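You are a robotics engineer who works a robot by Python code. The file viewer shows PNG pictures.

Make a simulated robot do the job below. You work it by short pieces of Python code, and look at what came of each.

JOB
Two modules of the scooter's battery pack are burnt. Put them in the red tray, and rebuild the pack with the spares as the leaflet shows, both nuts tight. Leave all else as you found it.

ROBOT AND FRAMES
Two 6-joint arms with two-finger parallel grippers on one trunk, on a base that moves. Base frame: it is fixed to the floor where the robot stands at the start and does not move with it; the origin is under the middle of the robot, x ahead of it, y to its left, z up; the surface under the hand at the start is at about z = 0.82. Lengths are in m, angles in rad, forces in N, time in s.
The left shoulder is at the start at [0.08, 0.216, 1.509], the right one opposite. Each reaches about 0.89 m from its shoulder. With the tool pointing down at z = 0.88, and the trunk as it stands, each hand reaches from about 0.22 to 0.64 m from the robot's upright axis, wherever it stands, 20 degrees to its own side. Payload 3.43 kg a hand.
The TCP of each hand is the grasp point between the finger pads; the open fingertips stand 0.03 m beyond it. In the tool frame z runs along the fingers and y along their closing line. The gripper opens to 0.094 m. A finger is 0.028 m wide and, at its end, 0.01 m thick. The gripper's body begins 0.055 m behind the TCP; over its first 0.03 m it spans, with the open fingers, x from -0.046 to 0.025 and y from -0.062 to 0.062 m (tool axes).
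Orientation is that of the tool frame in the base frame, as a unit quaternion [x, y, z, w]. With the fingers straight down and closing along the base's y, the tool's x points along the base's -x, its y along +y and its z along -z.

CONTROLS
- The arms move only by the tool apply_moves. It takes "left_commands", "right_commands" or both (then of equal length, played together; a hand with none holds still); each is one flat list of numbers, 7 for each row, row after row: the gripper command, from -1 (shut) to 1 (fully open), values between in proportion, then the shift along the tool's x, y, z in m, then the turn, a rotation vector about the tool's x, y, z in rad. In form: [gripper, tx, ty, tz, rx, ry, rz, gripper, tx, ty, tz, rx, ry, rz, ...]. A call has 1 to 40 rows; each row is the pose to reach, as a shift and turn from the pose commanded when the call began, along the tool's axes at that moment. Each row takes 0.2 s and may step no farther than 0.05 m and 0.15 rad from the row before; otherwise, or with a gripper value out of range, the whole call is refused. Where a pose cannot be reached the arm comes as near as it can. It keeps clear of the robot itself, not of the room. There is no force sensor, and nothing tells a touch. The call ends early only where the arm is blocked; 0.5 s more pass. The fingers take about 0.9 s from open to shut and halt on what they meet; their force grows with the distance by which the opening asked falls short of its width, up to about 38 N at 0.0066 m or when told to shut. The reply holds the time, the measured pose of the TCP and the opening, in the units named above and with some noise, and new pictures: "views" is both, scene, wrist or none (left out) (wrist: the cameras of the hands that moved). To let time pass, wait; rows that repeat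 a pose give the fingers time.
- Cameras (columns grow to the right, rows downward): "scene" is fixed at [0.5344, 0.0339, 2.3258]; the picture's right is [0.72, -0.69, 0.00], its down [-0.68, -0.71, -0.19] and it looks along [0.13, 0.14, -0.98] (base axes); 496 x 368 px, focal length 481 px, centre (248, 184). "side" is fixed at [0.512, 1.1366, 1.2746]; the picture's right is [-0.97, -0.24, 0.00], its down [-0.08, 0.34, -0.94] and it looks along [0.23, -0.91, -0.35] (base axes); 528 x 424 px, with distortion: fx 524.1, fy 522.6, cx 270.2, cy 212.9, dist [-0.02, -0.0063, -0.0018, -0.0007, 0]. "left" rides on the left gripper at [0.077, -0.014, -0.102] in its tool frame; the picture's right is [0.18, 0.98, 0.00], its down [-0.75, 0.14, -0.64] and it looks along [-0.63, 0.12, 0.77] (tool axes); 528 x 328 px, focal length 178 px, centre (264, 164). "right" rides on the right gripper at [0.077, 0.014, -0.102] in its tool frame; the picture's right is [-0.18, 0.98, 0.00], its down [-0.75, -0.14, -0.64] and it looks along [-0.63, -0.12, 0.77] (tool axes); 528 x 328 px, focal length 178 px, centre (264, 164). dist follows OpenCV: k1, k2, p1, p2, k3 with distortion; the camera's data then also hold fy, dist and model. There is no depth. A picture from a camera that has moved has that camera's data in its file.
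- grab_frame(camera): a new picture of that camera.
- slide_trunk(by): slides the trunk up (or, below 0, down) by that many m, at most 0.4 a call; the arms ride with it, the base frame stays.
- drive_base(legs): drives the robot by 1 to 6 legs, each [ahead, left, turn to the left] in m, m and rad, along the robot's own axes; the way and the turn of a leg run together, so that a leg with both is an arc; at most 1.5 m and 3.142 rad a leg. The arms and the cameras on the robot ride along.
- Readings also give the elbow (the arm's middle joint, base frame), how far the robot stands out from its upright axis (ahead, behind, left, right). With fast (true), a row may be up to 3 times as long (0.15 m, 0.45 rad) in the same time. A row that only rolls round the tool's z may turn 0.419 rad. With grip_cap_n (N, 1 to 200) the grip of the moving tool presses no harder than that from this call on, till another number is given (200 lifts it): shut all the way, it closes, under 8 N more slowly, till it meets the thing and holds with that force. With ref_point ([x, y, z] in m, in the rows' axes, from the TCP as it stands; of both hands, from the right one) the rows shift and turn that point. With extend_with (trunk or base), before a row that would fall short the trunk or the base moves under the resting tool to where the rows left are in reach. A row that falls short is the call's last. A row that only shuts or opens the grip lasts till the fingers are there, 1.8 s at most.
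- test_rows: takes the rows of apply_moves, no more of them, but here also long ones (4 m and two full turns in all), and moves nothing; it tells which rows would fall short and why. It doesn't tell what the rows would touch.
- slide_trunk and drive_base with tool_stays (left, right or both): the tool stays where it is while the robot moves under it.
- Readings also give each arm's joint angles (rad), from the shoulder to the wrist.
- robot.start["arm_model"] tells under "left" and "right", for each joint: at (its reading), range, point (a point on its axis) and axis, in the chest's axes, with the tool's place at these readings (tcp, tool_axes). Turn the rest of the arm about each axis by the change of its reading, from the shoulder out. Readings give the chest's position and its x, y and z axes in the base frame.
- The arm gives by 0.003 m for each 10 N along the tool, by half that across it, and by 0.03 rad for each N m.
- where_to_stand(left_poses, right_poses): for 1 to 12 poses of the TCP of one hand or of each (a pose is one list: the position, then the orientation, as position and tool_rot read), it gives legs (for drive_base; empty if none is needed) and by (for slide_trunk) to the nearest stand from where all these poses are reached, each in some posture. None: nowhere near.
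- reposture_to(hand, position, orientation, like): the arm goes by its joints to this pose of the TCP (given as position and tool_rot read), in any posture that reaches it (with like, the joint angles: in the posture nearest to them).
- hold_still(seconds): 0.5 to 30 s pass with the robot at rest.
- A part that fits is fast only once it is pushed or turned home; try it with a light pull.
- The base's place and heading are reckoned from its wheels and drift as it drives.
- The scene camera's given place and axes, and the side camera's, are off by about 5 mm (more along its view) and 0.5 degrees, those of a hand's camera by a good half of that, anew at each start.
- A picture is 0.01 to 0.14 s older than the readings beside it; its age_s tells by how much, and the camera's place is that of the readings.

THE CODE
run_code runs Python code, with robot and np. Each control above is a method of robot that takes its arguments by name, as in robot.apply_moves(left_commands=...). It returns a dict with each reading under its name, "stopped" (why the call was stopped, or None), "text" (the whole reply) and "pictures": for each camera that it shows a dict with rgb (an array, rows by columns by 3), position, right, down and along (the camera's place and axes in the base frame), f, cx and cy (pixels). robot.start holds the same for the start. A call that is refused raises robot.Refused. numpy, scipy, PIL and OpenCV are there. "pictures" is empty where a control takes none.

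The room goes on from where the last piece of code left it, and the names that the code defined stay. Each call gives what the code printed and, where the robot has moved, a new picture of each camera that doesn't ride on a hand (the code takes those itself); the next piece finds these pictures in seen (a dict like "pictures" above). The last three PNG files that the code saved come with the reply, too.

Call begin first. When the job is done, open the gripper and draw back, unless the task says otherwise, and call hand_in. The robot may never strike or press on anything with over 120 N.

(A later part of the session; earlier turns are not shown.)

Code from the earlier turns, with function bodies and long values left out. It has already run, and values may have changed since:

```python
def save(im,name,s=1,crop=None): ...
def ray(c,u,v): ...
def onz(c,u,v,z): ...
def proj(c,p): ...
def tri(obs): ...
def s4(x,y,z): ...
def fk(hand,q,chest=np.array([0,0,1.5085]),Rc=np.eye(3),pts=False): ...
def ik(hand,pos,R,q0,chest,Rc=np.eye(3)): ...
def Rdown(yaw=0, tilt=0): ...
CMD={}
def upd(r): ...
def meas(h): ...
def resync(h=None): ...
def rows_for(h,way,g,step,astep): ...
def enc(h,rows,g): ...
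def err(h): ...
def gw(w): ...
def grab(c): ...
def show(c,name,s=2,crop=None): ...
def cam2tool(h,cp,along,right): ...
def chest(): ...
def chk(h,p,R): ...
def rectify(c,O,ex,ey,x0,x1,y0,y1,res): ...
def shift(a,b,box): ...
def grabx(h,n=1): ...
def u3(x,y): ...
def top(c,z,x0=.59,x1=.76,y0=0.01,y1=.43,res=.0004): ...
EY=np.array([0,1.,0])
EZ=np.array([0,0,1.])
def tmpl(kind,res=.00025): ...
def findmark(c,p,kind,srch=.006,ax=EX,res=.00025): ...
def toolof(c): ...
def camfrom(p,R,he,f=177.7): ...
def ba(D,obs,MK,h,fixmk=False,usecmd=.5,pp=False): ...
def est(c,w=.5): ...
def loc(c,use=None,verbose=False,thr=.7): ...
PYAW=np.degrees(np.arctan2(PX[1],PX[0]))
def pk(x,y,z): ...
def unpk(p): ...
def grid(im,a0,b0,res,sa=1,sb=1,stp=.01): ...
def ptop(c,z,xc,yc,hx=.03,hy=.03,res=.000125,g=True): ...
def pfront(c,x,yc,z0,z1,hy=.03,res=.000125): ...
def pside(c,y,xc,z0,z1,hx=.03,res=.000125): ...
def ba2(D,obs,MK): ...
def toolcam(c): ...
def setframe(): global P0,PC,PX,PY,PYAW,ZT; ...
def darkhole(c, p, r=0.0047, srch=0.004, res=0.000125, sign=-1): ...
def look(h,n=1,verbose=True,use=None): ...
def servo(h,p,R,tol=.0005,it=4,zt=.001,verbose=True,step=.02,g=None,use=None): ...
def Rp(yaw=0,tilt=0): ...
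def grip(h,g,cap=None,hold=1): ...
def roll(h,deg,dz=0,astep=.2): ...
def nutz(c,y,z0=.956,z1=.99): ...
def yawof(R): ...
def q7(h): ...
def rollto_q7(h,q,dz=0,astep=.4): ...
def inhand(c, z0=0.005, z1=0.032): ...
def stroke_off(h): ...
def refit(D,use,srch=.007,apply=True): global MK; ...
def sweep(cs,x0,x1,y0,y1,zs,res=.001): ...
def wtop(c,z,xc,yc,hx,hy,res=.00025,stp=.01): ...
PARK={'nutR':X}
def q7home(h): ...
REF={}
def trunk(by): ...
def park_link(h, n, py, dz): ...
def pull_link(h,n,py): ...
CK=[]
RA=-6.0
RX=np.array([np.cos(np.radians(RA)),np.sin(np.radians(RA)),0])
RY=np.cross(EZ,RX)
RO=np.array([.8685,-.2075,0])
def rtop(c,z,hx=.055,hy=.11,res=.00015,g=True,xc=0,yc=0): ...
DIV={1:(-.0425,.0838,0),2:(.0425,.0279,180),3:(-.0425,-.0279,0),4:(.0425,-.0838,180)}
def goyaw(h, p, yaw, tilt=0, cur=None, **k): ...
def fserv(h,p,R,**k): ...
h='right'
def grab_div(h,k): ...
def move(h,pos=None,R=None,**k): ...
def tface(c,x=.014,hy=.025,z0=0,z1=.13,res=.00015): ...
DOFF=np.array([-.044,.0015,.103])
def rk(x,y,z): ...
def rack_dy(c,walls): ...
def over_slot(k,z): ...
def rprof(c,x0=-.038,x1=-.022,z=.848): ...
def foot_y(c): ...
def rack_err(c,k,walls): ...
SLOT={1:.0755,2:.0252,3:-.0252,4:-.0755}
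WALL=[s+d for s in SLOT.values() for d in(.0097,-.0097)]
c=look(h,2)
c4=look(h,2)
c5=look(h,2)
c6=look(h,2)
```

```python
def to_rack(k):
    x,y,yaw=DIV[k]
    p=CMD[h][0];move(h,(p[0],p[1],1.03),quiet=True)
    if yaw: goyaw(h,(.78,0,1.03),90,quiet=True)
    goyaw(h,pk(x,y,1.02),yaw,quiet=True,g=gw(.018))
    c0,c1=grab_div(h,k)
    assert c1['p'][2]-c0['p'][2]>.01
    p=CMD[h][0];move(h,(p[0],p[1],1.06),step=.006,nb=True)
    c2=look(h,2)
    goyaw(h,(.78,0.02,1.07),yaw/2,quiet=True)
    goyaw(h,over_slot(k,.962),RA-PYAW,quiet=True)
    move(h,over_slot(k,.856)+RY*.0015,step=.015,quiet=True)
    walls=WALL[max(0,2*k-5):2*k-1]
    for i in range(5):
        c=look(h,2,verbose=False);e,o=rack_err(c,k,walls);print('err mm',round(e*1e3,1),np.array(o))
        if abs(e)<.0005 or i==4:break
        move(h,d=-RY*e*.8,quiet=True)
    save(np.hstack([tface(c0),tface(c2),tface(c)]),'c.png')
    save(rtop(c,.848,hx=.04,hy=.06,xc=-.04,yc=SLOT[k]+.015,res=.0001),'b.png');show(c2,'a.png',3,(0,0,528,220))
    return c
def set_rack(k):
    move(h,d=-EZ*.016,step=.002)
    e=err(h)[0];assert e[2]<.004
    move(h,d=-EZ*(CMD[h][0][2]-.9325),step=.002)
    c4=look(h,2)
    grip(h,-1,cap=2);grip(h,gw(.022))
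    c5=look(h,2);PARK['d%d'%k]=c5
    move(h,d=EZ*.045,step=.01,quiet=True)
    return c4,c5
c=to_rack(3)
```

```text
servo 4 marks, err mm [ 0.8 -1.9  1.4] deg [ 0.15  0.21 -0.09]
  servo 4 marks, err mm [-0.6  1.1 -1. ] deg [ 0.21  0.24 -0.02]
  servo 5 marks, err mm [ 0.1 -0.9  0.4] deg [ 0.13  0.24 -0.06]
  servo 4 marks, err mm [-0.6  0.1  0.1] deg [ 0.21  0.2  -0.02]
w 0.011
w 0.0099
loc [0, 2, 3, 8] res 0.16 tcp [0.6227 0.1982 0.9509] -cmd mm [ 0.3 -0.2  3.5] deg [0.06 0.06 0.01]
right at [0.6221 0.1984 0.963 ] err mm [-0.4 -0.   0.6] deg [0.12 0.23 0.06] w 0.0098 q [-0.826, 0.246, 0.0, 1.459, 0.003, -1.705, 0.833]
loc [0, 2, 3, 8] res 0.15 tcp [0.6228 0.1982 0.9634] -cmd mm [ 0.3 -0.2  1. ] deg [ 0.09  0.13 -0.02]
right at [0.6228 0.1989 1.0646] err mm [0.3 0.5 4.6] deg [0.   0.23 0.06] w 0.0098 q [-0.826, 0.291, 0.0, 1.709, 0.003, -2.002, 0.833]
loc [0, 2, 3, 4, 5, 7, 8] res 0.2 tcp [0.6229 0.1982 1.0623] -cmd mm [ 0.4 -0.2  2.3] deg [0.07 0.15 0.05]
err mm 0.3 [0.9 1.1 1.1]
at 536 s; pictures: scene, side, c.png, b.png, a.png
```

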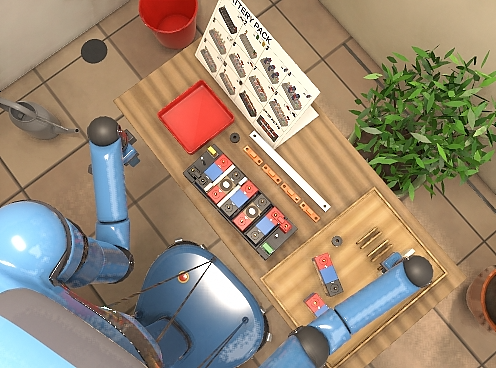

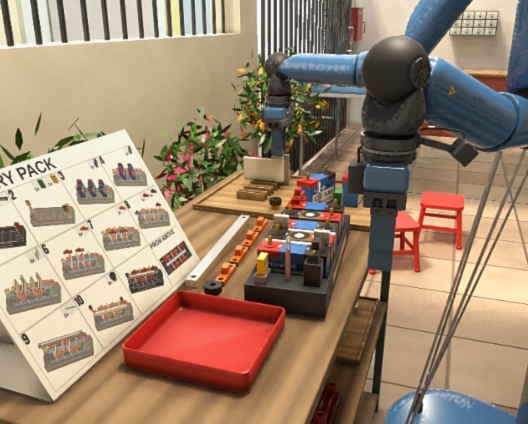

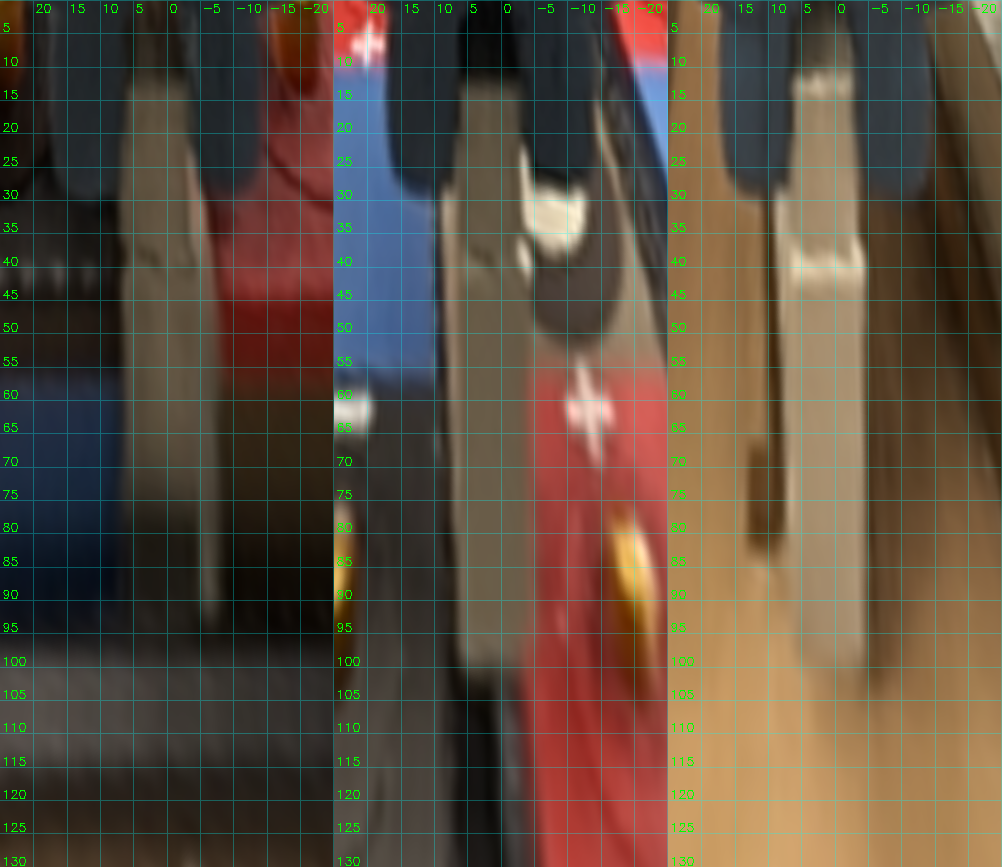

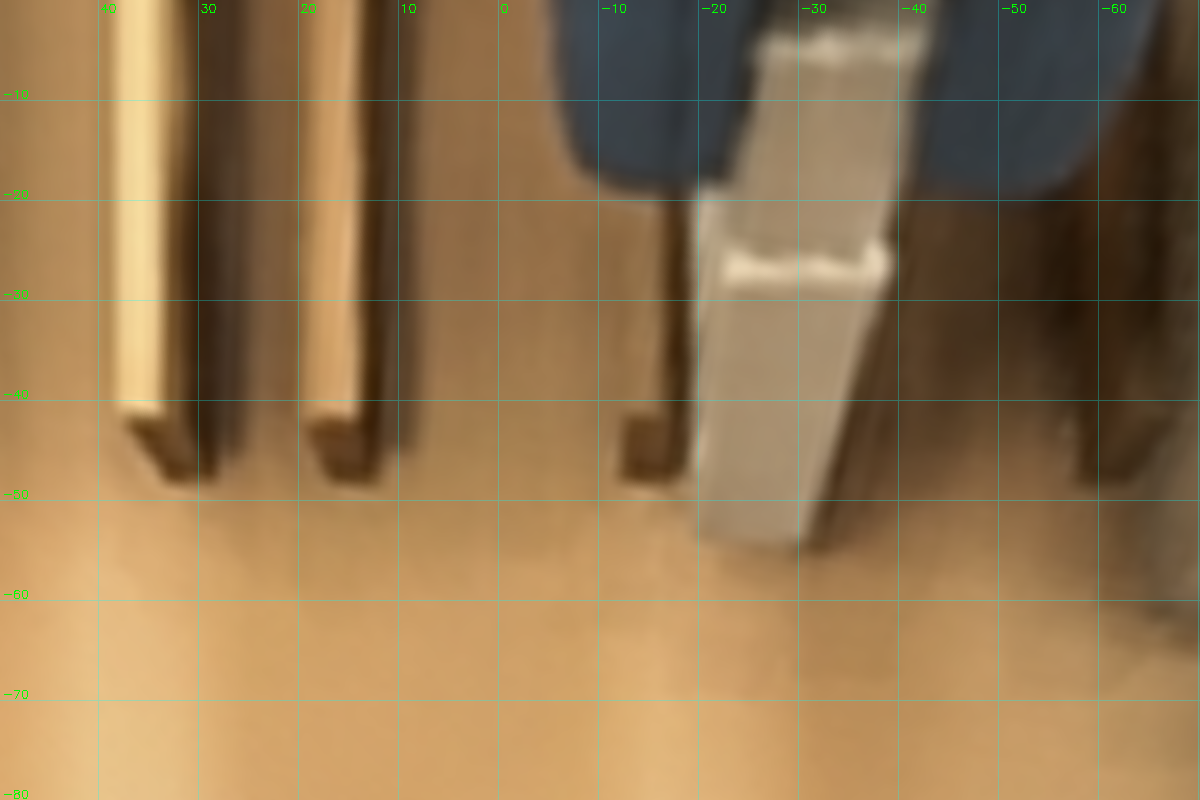

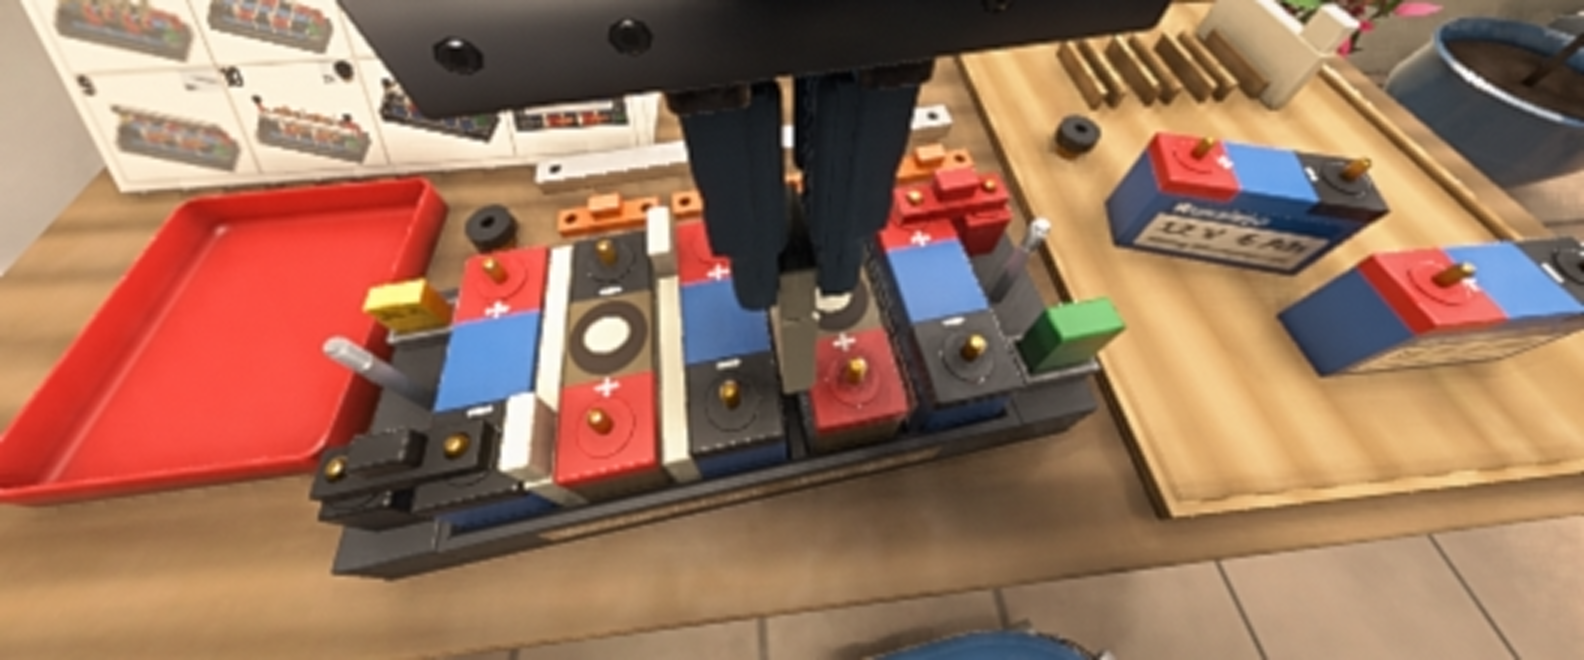

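```python
c4,c5=set_rack(3)
c=to_rack(2)
```

```text
right at [ 0.8226 -0.2277  0.9421] err mm [ 0.4  0.3 -1. ] deg [ 0.36  0.33 -0.07] w 0.0098 q [0.197, 0.469, 0.0, 1.052, 0.003, -1.527, -0.093]
right at [ 0.8234 -0.2271  0.9352] err mm [1.2 0.9 2.7] deg [ 0.23  0.1  -0.19] w 0.0098 q [0.197, 0.476, 0.0, 1.014, 0.003, -1.494, -0.093]
loc [] res None tcp [ 0.8226 -0.2282  0.9333] -cmd mm [ 0.3 -0.2  0.8] deg [ 0.14  0.06 -0.09]
loc [] res None tcp [ 0.8223 -0.229   0.9318] -cmd mm [ 0.  -1.  -0.7] deg [ 0.12 -0.05 -0.08]
  servo 5 marks, err mm [-0.2  1.3 -0.1] deg [-0.08  0.02 -0.02]
  servo 5 marks, err mm [-0.   0.3 -0. ] deg [-0.07 -0.02  0.03]
w 0.0105
w 0.0097
loc [0, 1, 4, 6, 7, 9] res 0.12 tcp [0.71   0.2543 0.9502] -cmd mm [-1.2  1.5  2.1] deg [ 0.17  0.1  -0.02]
right at [0.7117 0.2517 0.9641] err mm [ 0.4 -1.1  1. ] deg [ 0.23  0.34 -0.06] w 0.0097 q [-0.771, 0.574, 0.0, 0.946, 0.007, -1.522, -2.365]
loc [0, 1, 4, 6, 7, 9] res 0.12 tcp [0.7104 0.2531 0.9637] -cmd mm [-0.8  0.3  0.6] deg [ 0.21  0.13 -0.03]
right at [0.7128 0.2523 1.0612] err mm [ 1.5 -0.5  1.2] deg [ 0.23  0.34 -0.06] w 0.0097 q [-0.771, 0.574, 0.0, 1.251, 0.007, -1.827, -2.363]
loc [0, 2, 4, 5, 6, 7, 8, 9] res 0.15 tcp [0.7111 0.2533 1.0602] -cmd mm [-0.2  0.5  0.2] deg [0.13 0.2  0.04]
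err mm 0.3 [1.2 0.6]
at 570 s; pictures: scene, side, c.png, b.png, a.png
```

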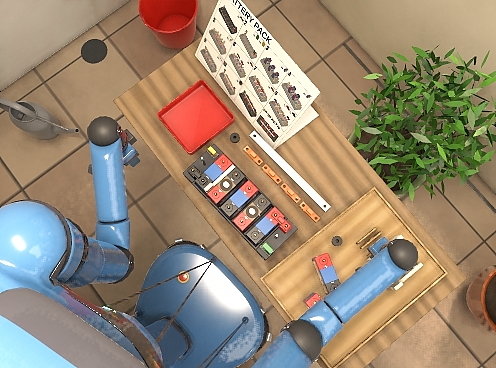

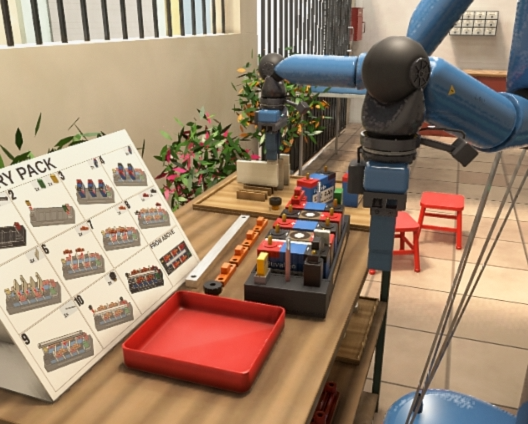

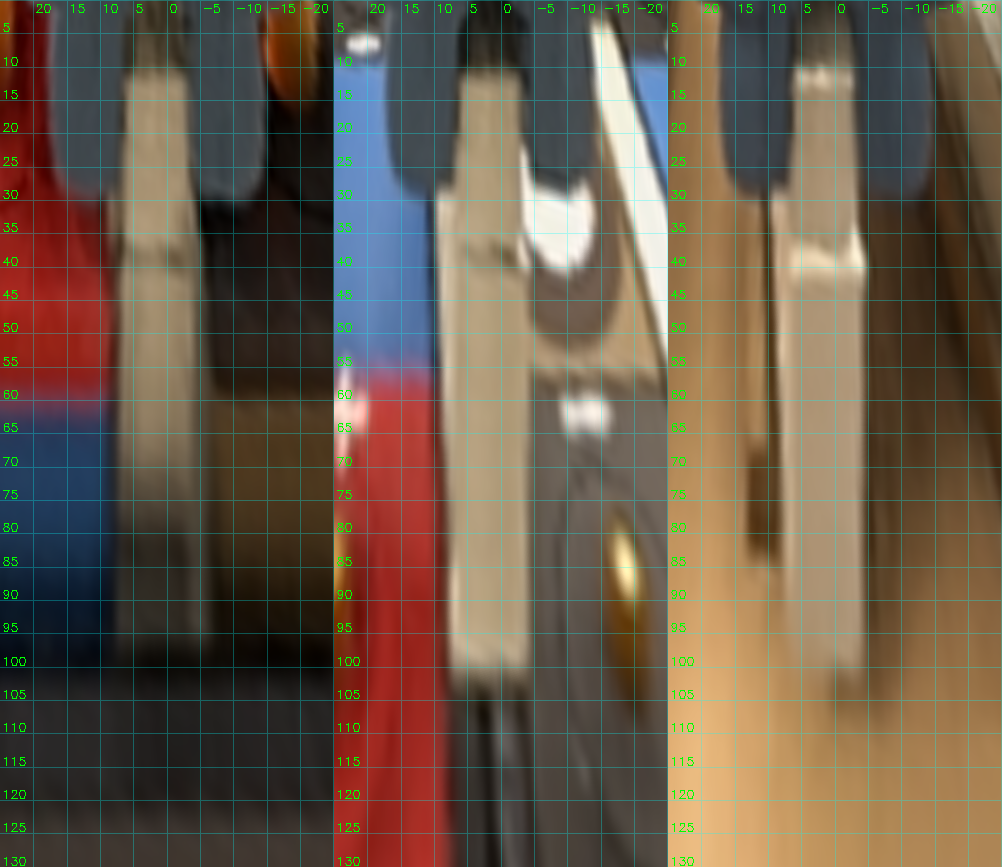

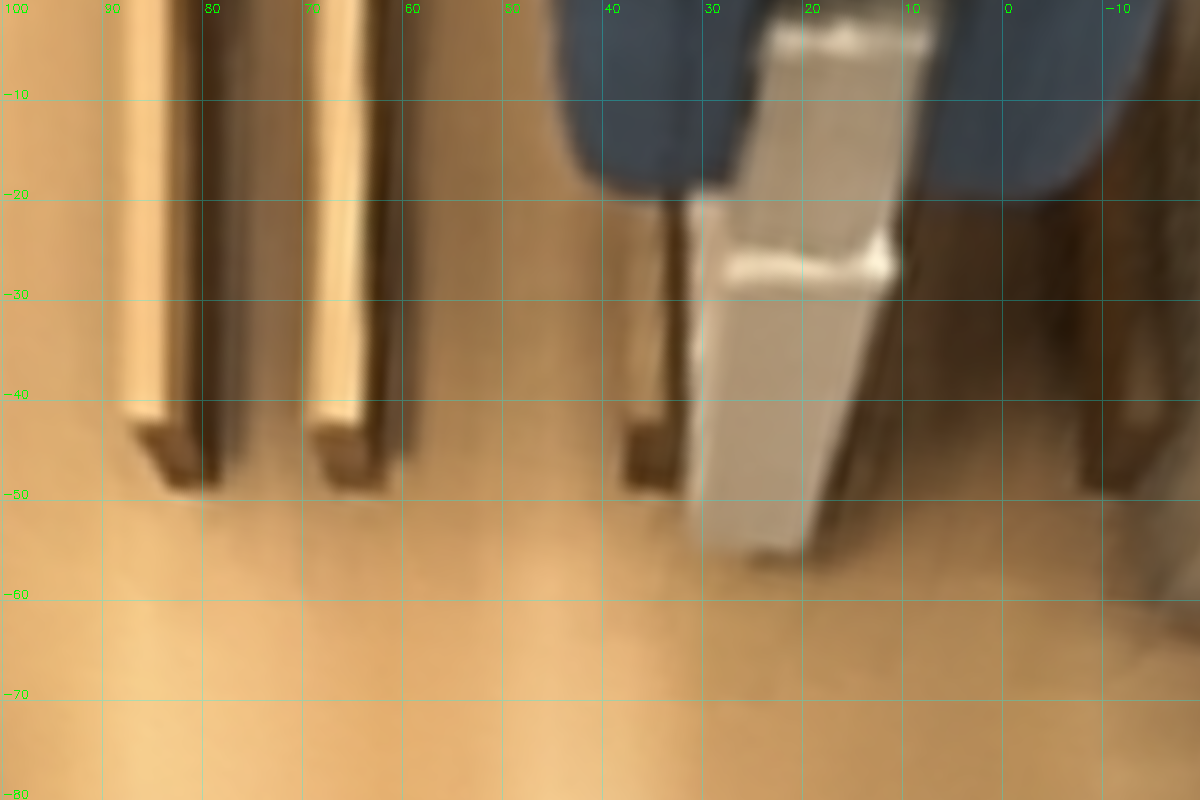

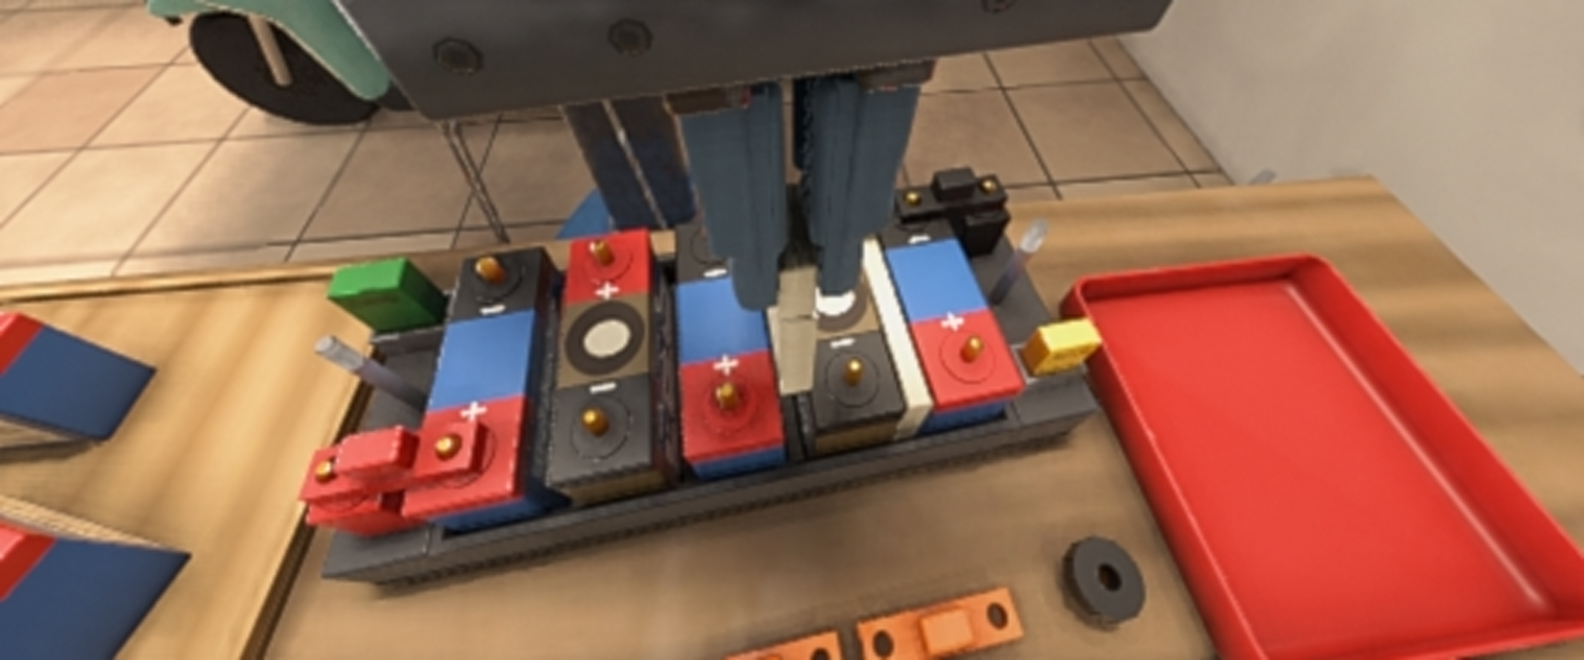

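```python
c4,c5=set_rack(2)
move('left',(.46,.62,1.02),quiet=True)
def rack_err(c,k,walls):
    r=rack_dy(c,walls);o=[a for a,b in r if b>70]
    if not o: print('weak',r);o=[.8]
    dy=np.median(o)/1e3
    foot=c['p']+c['R']@DOFF
    return (foot-RO)@RY-dy-SLOT[k],o
c=to_rack(1)
```

```text
right at [ 0.829  -0.178   0.9432] err mm [ 1.6 -0.3  0.2] deg [ 0.14  0.45 -0.07] w 0.0097 q [0.098, 0.459, 0.0, 1.072, 0.002, -1.538, 0.005]
right at [ 0.8282 -0.177   0.9338] err mm [0.8 0.7 1.3] deg [-0.02 -0.34  0.04] w 0.0097 q [0.098, 0.463, 0.0, 1.035, 0.002, -1.496, 0.005]
loc [] res None tcp [ 0.8282 -0.1785  0.9324] -cmd mm [ 0.8 -0.8 -0.1] deg [ 0.07 -0.06 -0.05]
loc [] res None tcp [ 0.8275 -0.1781  0.932 ] -cmd mm [ 0.1 -0.4 -0.5] deg [0.03 0.19 0.01]
  servo 2 marks, err mm [ 0.3 -1.3  0.3] deg [ 0.14  0.07 -0.09]
  servo 3 marks, err mm [-0.2 -0.   0.3] deg [ 0.19 -0.03 -0.15]
w 0.0109
w 0.0098
loc [6, 7] res 0.03 tcp [0.6239 0.3091 0.95  ] -cmd mm [ 0.8 -0.7  2.2] deg [-0.04  0.05 -0.07]
right at [0.6229 0.31   0.9639] err mm [-0.3  0.2  1.1] deg [-0.11  0.23 -0.17] w 0.0098 q [-0.97, 0.531, 0.0, 1.018, 0.002, -1.552, 0.979]
loc [4, 6, 7] res 0.05 tcp [0.623  0.31   0.9626] -cmd mm [-0.2  0.2 -0.2] deg [-0.05  0.15 -0.1 ]
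right at [0.623  0.3105 1.0592] err mm [-0.2  0.7 -0.8] deg [-0.11  0.23 -0.17] w 0.0098 q [-0.969, 0.536, 0.0, 1.314, 0.002, -1.854, 0.979]
loc [0, 1, 3, 6, 7] res 0.18 tcp [0.6234 0.31   1.0597] -cmd mm [ 0.2  0.2 -0.3] deg [ 0.03  0.12 -0.12]
weak [(np.float64(1.2), 48)]
err mm -0.0 [0.8]
at 602 s; pictures: scene, side, c.png, b.png, a.png
```

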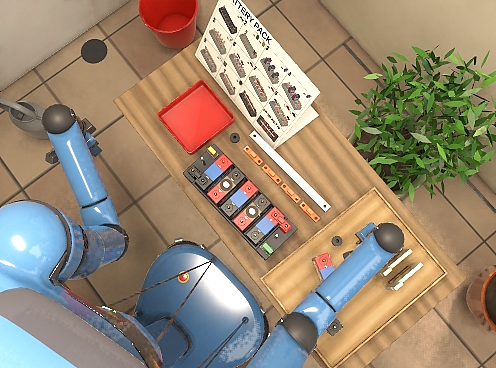

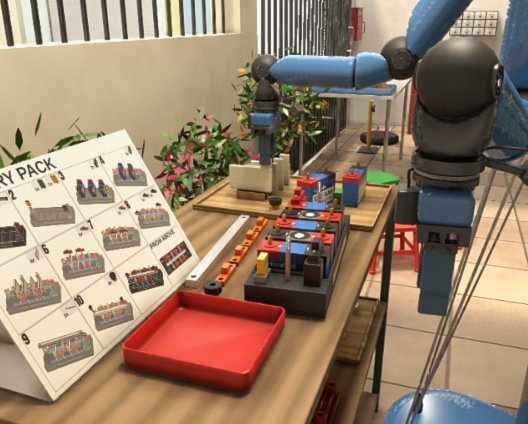

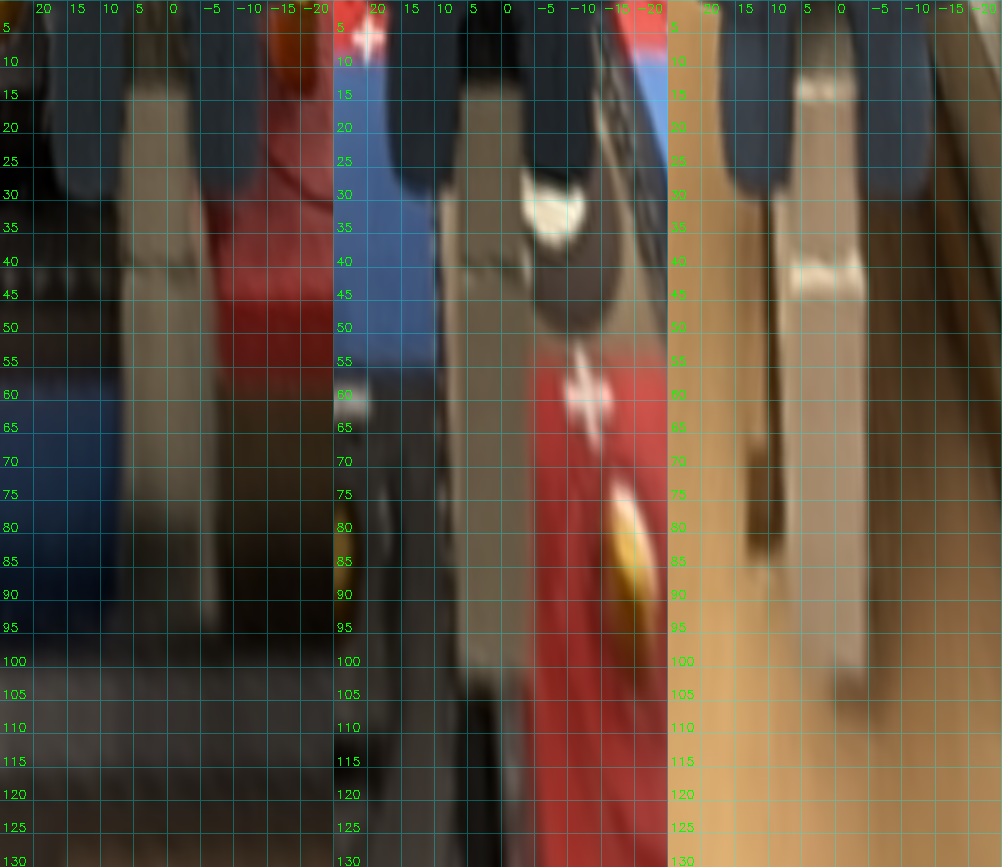

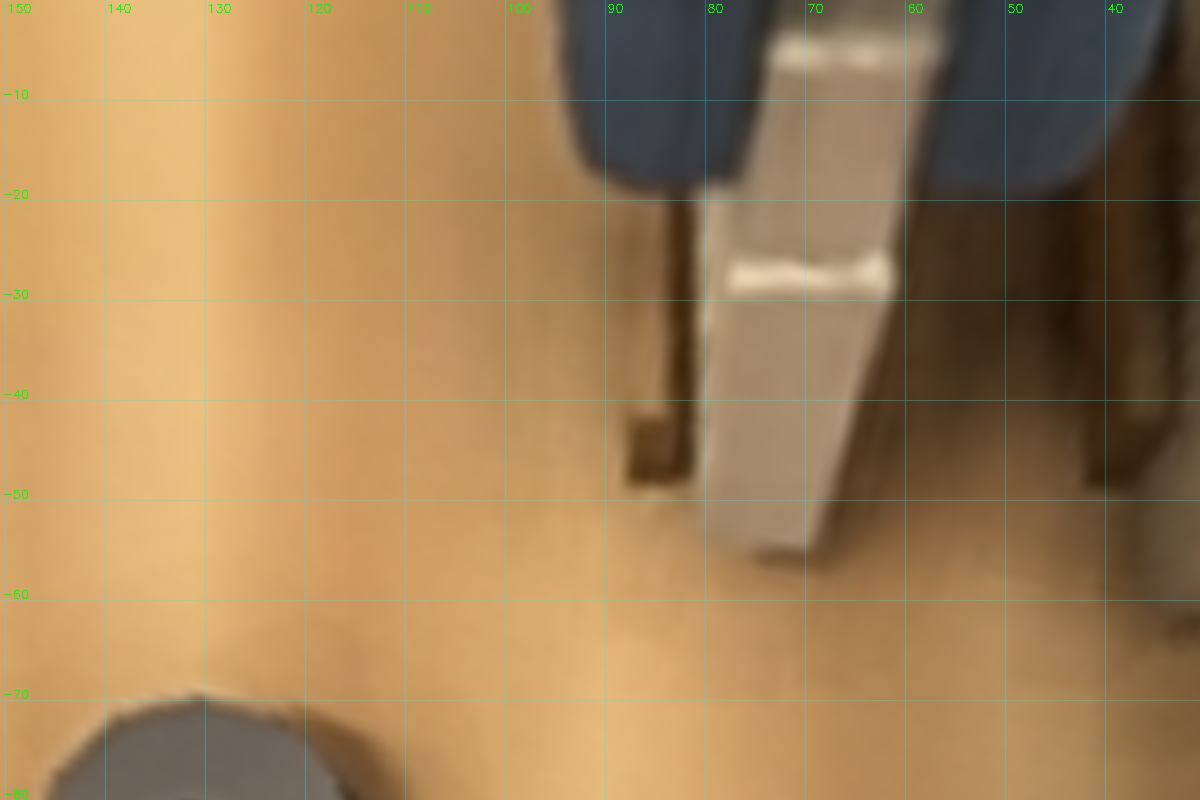

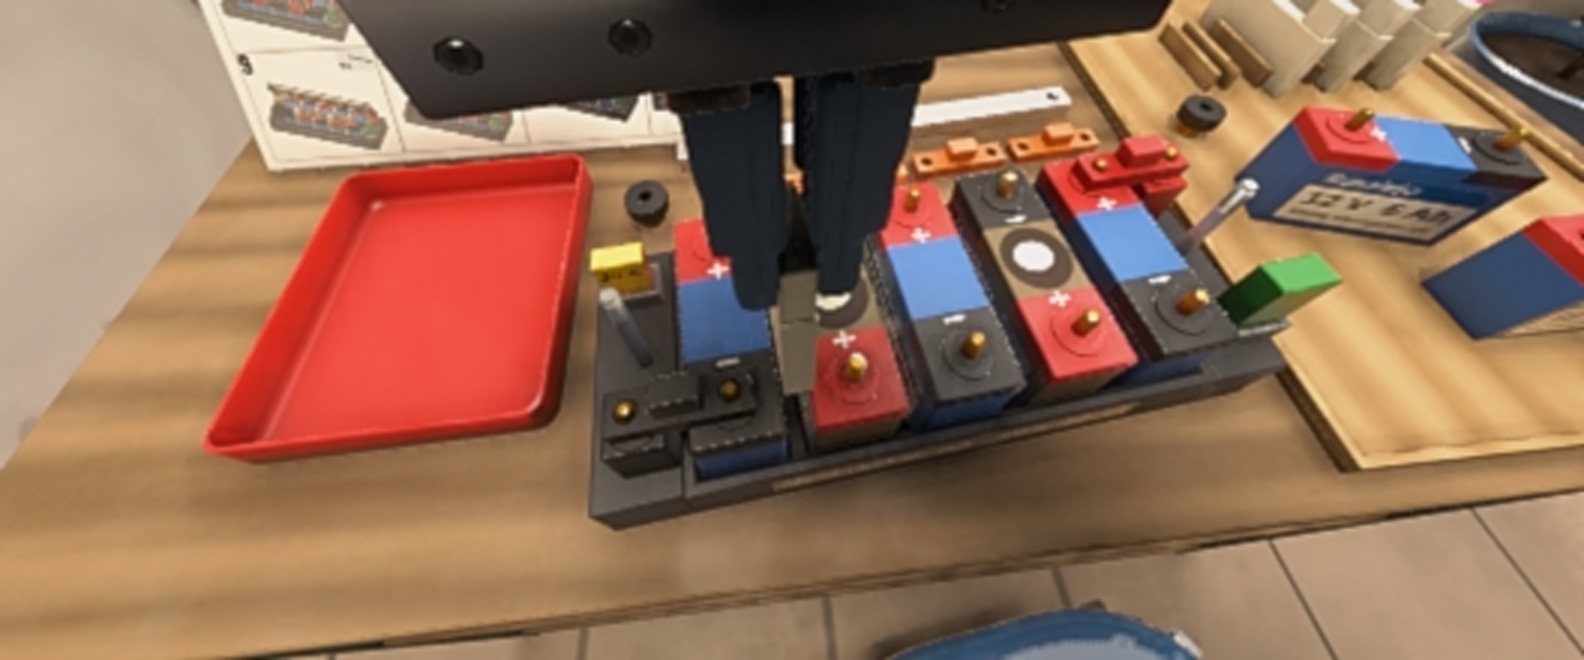

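```python
c4,c5=set_rack(1)
move('right',(.78,-.13,1.03),quiet=True)
h='left'
move(h,(.62,.54,1.02),Rdown(0),quiet=True)
move(h,(.74,.52,1.02),Rdown(0),quiet=True);ca=look(h,2)
move(h,(.72,.42,1.02),Rdown(0),quiet=True);cb=look(h,2)
save(np.hstack([wtop(cc,.855,.765,.52,.12,.12,.0004) for cc in (ca,cb)]),'b.png')
MY={1:.1117,2:.0558,3:0,4:-.0558,5:-.1117}
c=fserv(h,pk(0,MY[2],.99),Rp(0),g=gw(.046),it=1)
c=fserv(h,pk(0,MY[2],.95),Rp(0),it=4,step=.01)
show(c,'a.png',3,(0,0,528,220))
```

```text
right at [ 0.8328 -0.1278  0.9433] err mm [0.2 0.1 0.2] deg [ 0.23 -0.01 -0.07] w 0.0098 q [0.002, 0.461, 0.0, 1.065, 0.003, -1.525, 0.101]
right at [ 0.8332 -0.1276  0.9346] err mm [0.6 0.3 2.1] deg [ 0.11 -0.01 -0.07] w 0.0098 q [-0.002, 0.468, 0.0, 1.03, 0.002, -1.496, 0.103]
loc [] res None tcp [ 0.8326 -0.1283  0.9328] -cmd mm [-0.  -0.4  0.3] deg [ 0.06 -0.03 -0.05]
loc [] res None tcp [ 0.8322 -0.1283  0.9316] -cmd mm [-0.5 -0.4 -0.9] deg [ 0.1  -0.03 -0.01]
loc [0] res 0.0 tcp [0.7401 0.5198 1.0178] -cmd mm [ 0.   0.1 -1.5] deg [0.02 0.07 0.  ]
loc [2, 4] res 0.02 tcp [0.7212 0.4207 1.0208] -cmd mm [1.  0.6 0.7] deg [-0.   -0.05 -0.01]
  servo 7 marks, err mm [0.1 0.7 0.6] deg [ 0.21  0.01 -0.01]
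  servo 7 marks, err mm [-0.3  0.3  0.2] deg [ 0.1  -0.01 -0.  ]
  servo 7 marks, err mm [-0.8  2.1 -0.7] deg [0.08 0.04 0.  ]
  servo 7 marks, err mm [-0.  -0.4  0.3] deg [ 0.08 -0.02 -0.04]
at 619 s; pictures: scene, side, b.png, a.png
```

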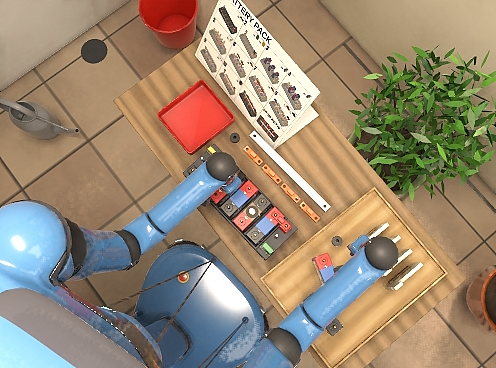

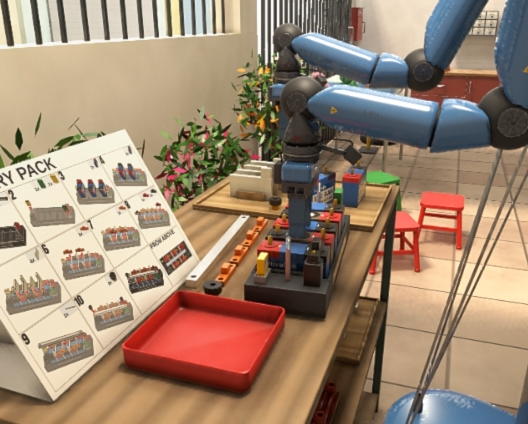

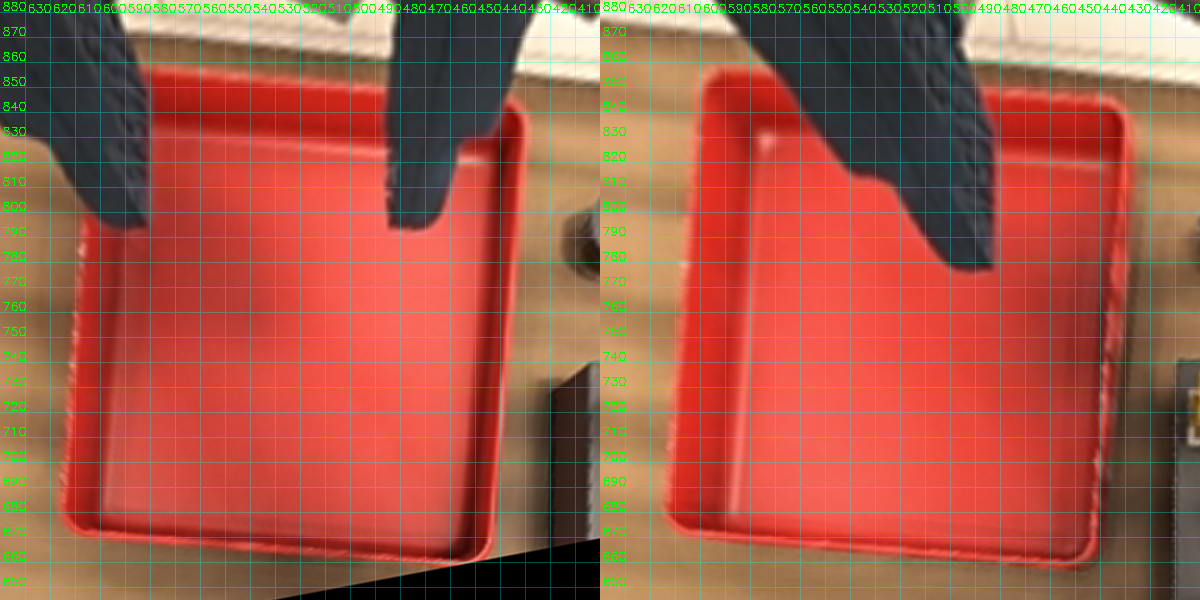

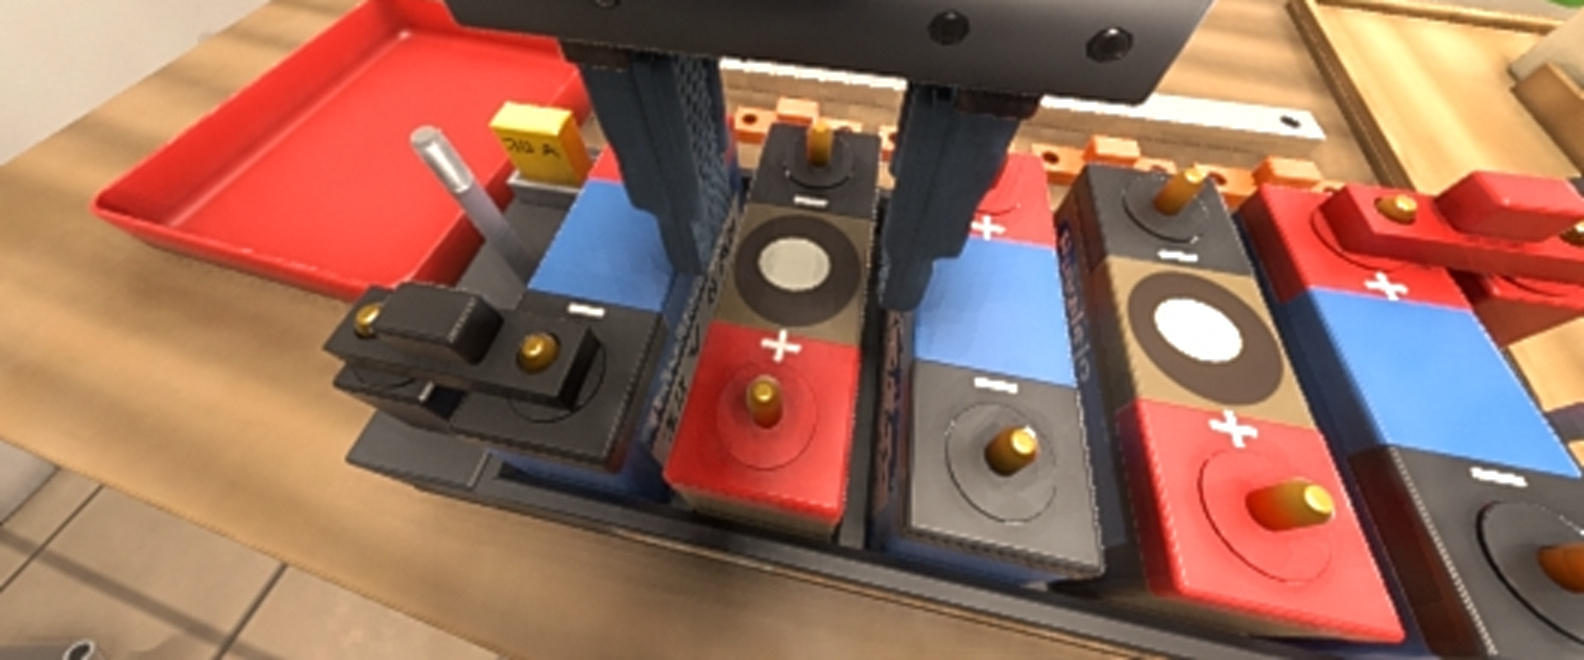

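```python
def grab_mod(h,k):
    c=fserv(h,pk(0,MY[k],.936),Rp(0),it=2,step=.003,tol=.0007)
    c=fserv(h,pk(0,MY[k],.921),Rp(0),it=1,step=.003,tol=.0008,zt=.002)
    assert abs(c['p'][2]-.921)<.003
    w=grip(h,-1,cap=200);print('w',w);assert .035<w<.042
    c0=look(h,2);REF['m%d'%k]=c0
    move(h,d=(0,0,.015),step=.002)
    c1=look(h,2)
    return c0,c1
USE=[0,1,4,5,6,7,8,9]
c0,c1=grab_mod(h,2)
show(c0,'a.png',3,(0,0,528,220));show(c1,'b.png',3,(0,0,528,220))
```

```text
servo 5 marks, err mm [-0.2  0.4 -0.5] deg [ 0.07  0.02 -0.02]
  servo 5 marks, err mm [-0.8  1.5  0.2] deg [ 0.07  0.04 -0.  ]
  servo 5 marks, err mm [-0.7  0.1 -0. ] deg [ 0.08  0.04 -0.01]
w 0.0418
loc [1, 4, 6, 7, 8] res 0.11 tcp [0.6669 0.2814 0.9206] -cmd mm [-1.   1.2 -0.2] deg [ 0.12  0.04 -0.01]
left at [0.6682 0.2822 0.9316] err mm [ 0.3  1.9 -4.3] deg [ 0.11 -0.   -0.06] w 0.0418 q [-0.066, -0.03, 0.0, 1.698, -0.002, -1.669, 0.059]
loc [1, 4, 6, 7, 8] res 0.08 tcp [0.6674 0.2816 0.9323] -cmd mm [-0.5  1.4 -3.5] deg [ 0.13  0.07 -0.02]
at 625 s; pictures: scene, side, a.png, b.png
```

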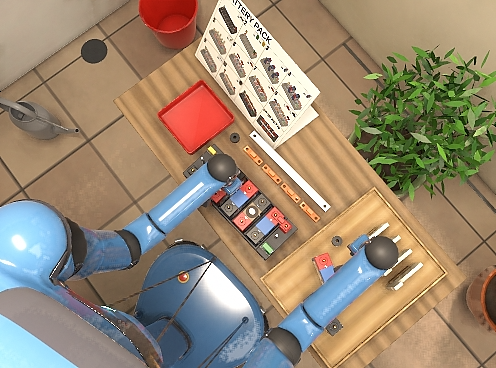

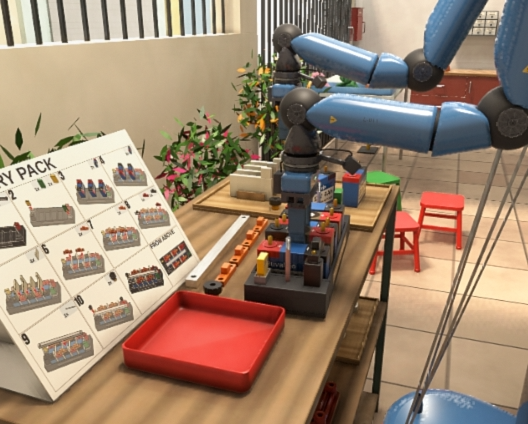

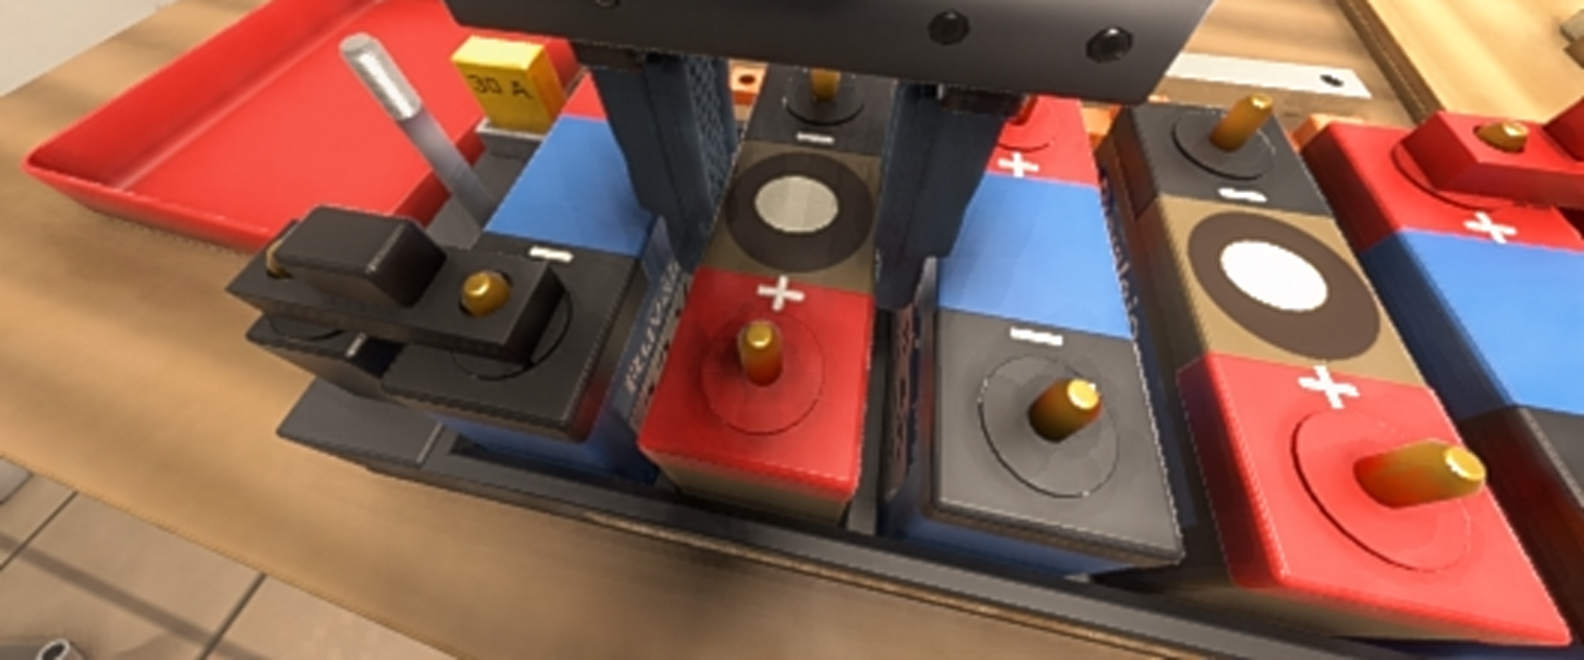

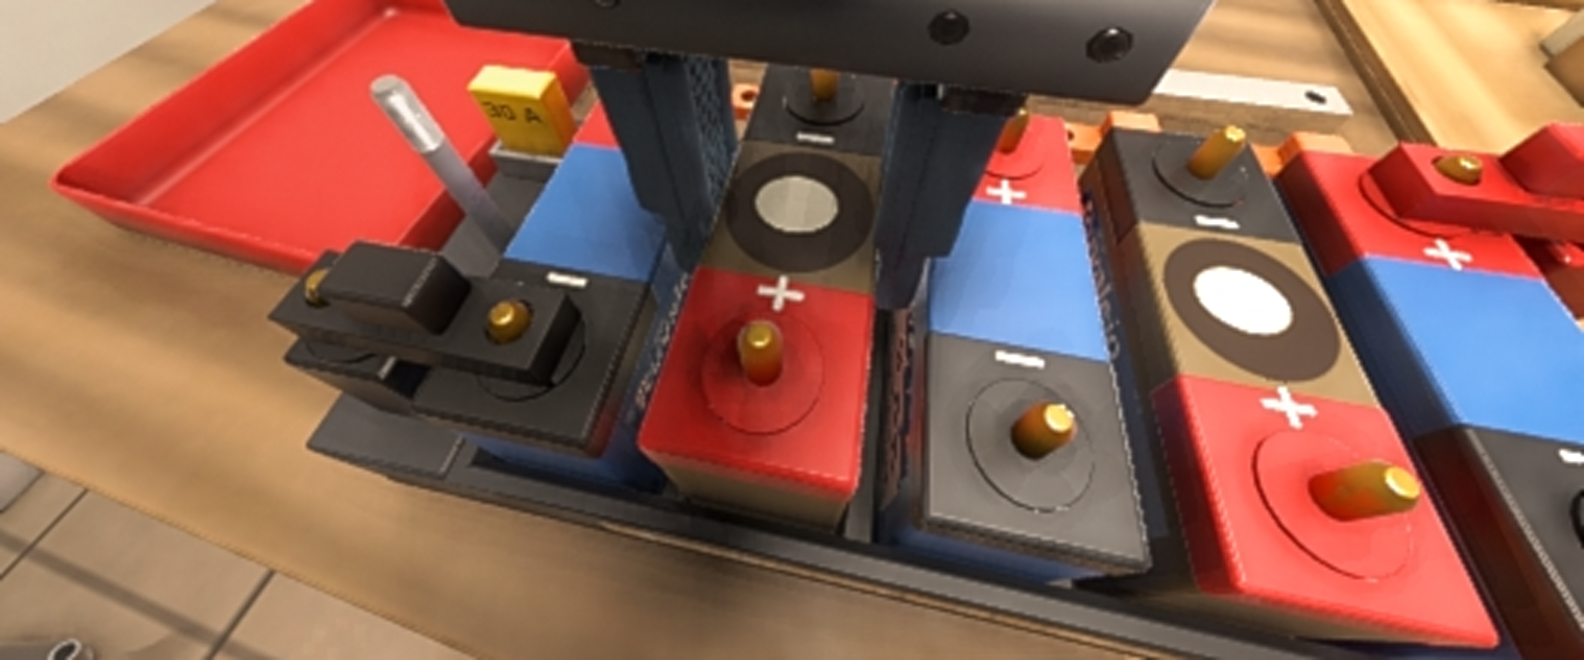

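```python
TRC=np.array([.759,.522,0]);TY=np.array([np.sin(np.radians(5)),np.cos(np.radians(5)),0])
def to_red(dy):
    p=CMD[h][0];move(h,(p[0],p[1],1.04),step=.006,nb=True)
    c2=look(h,2)
    move(h,(.745,p[1],1.055),step=.015,nb=True)
    t=TRC+TY*dy
    move(h,t+EZ*1.055,Rdown(-5),step=.02,nb=True)
    move(h,t+EZ*.925,step=.012,nb=True)
    c3=look(h,2)
    return c2,c3
c2,c3=to_red(.038)
show(c2,'a.png',3,(0,0,528,220));show(c3,'b.png',3,(0,0,528,220))
save(grab('side'),'c.png',5,(110,220,300,400))
```

```text
left at [0.6676 0.2814 1.0386] err mm [-0.3  1.1 -1.4] deg [ 0.11 -0.   -0.06] w 0.0418 q [-0.066, 0.014, 0.0, 1.99, -0.002, -2.004, 0.059]
loc [4, 6, 7, 8] res 0.16 tcp [0.6672 0.2818 1.0391] -cmd mm [-0.7  1.5 -0.9] deg [0.13 0.05 0.01]
left at [0.7454 0.28   1.0548] err mm [ 0.4 -0.3 -0.2] deg [ 0.23 -0.   -0.06] w 0.0418 q [-0.054, 0.229, 0.0, 1.77, -0.002, -1.998, 0.049]
left at [0.7619 0.5596 1.0522] err mm [-0.4 -0.3 -2.8] deg [ 0.    0.   -0.04] w 0.0418 q [0.531, 0.456, 0.0, 1.421, 0.002, -1.874, -0.618]
left at [0.7627 0.5604 0.924 ] err mm [ 0.4  0.5 -1. ] deg [ 0.    0.   -0.04] w 0.0418 q [0.531, 0.466, 0.0, 1.002, 0.002, -1.464, -0.618]
loc [] res None tcp [0.7623 0.5602 0.9243] -cmd mm [ 0.   0.4 -0.7] deg [ 0.11 -0.01 -0.07]
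at 637 s; pictures: scene, side, a.png, b.png, c.png
```

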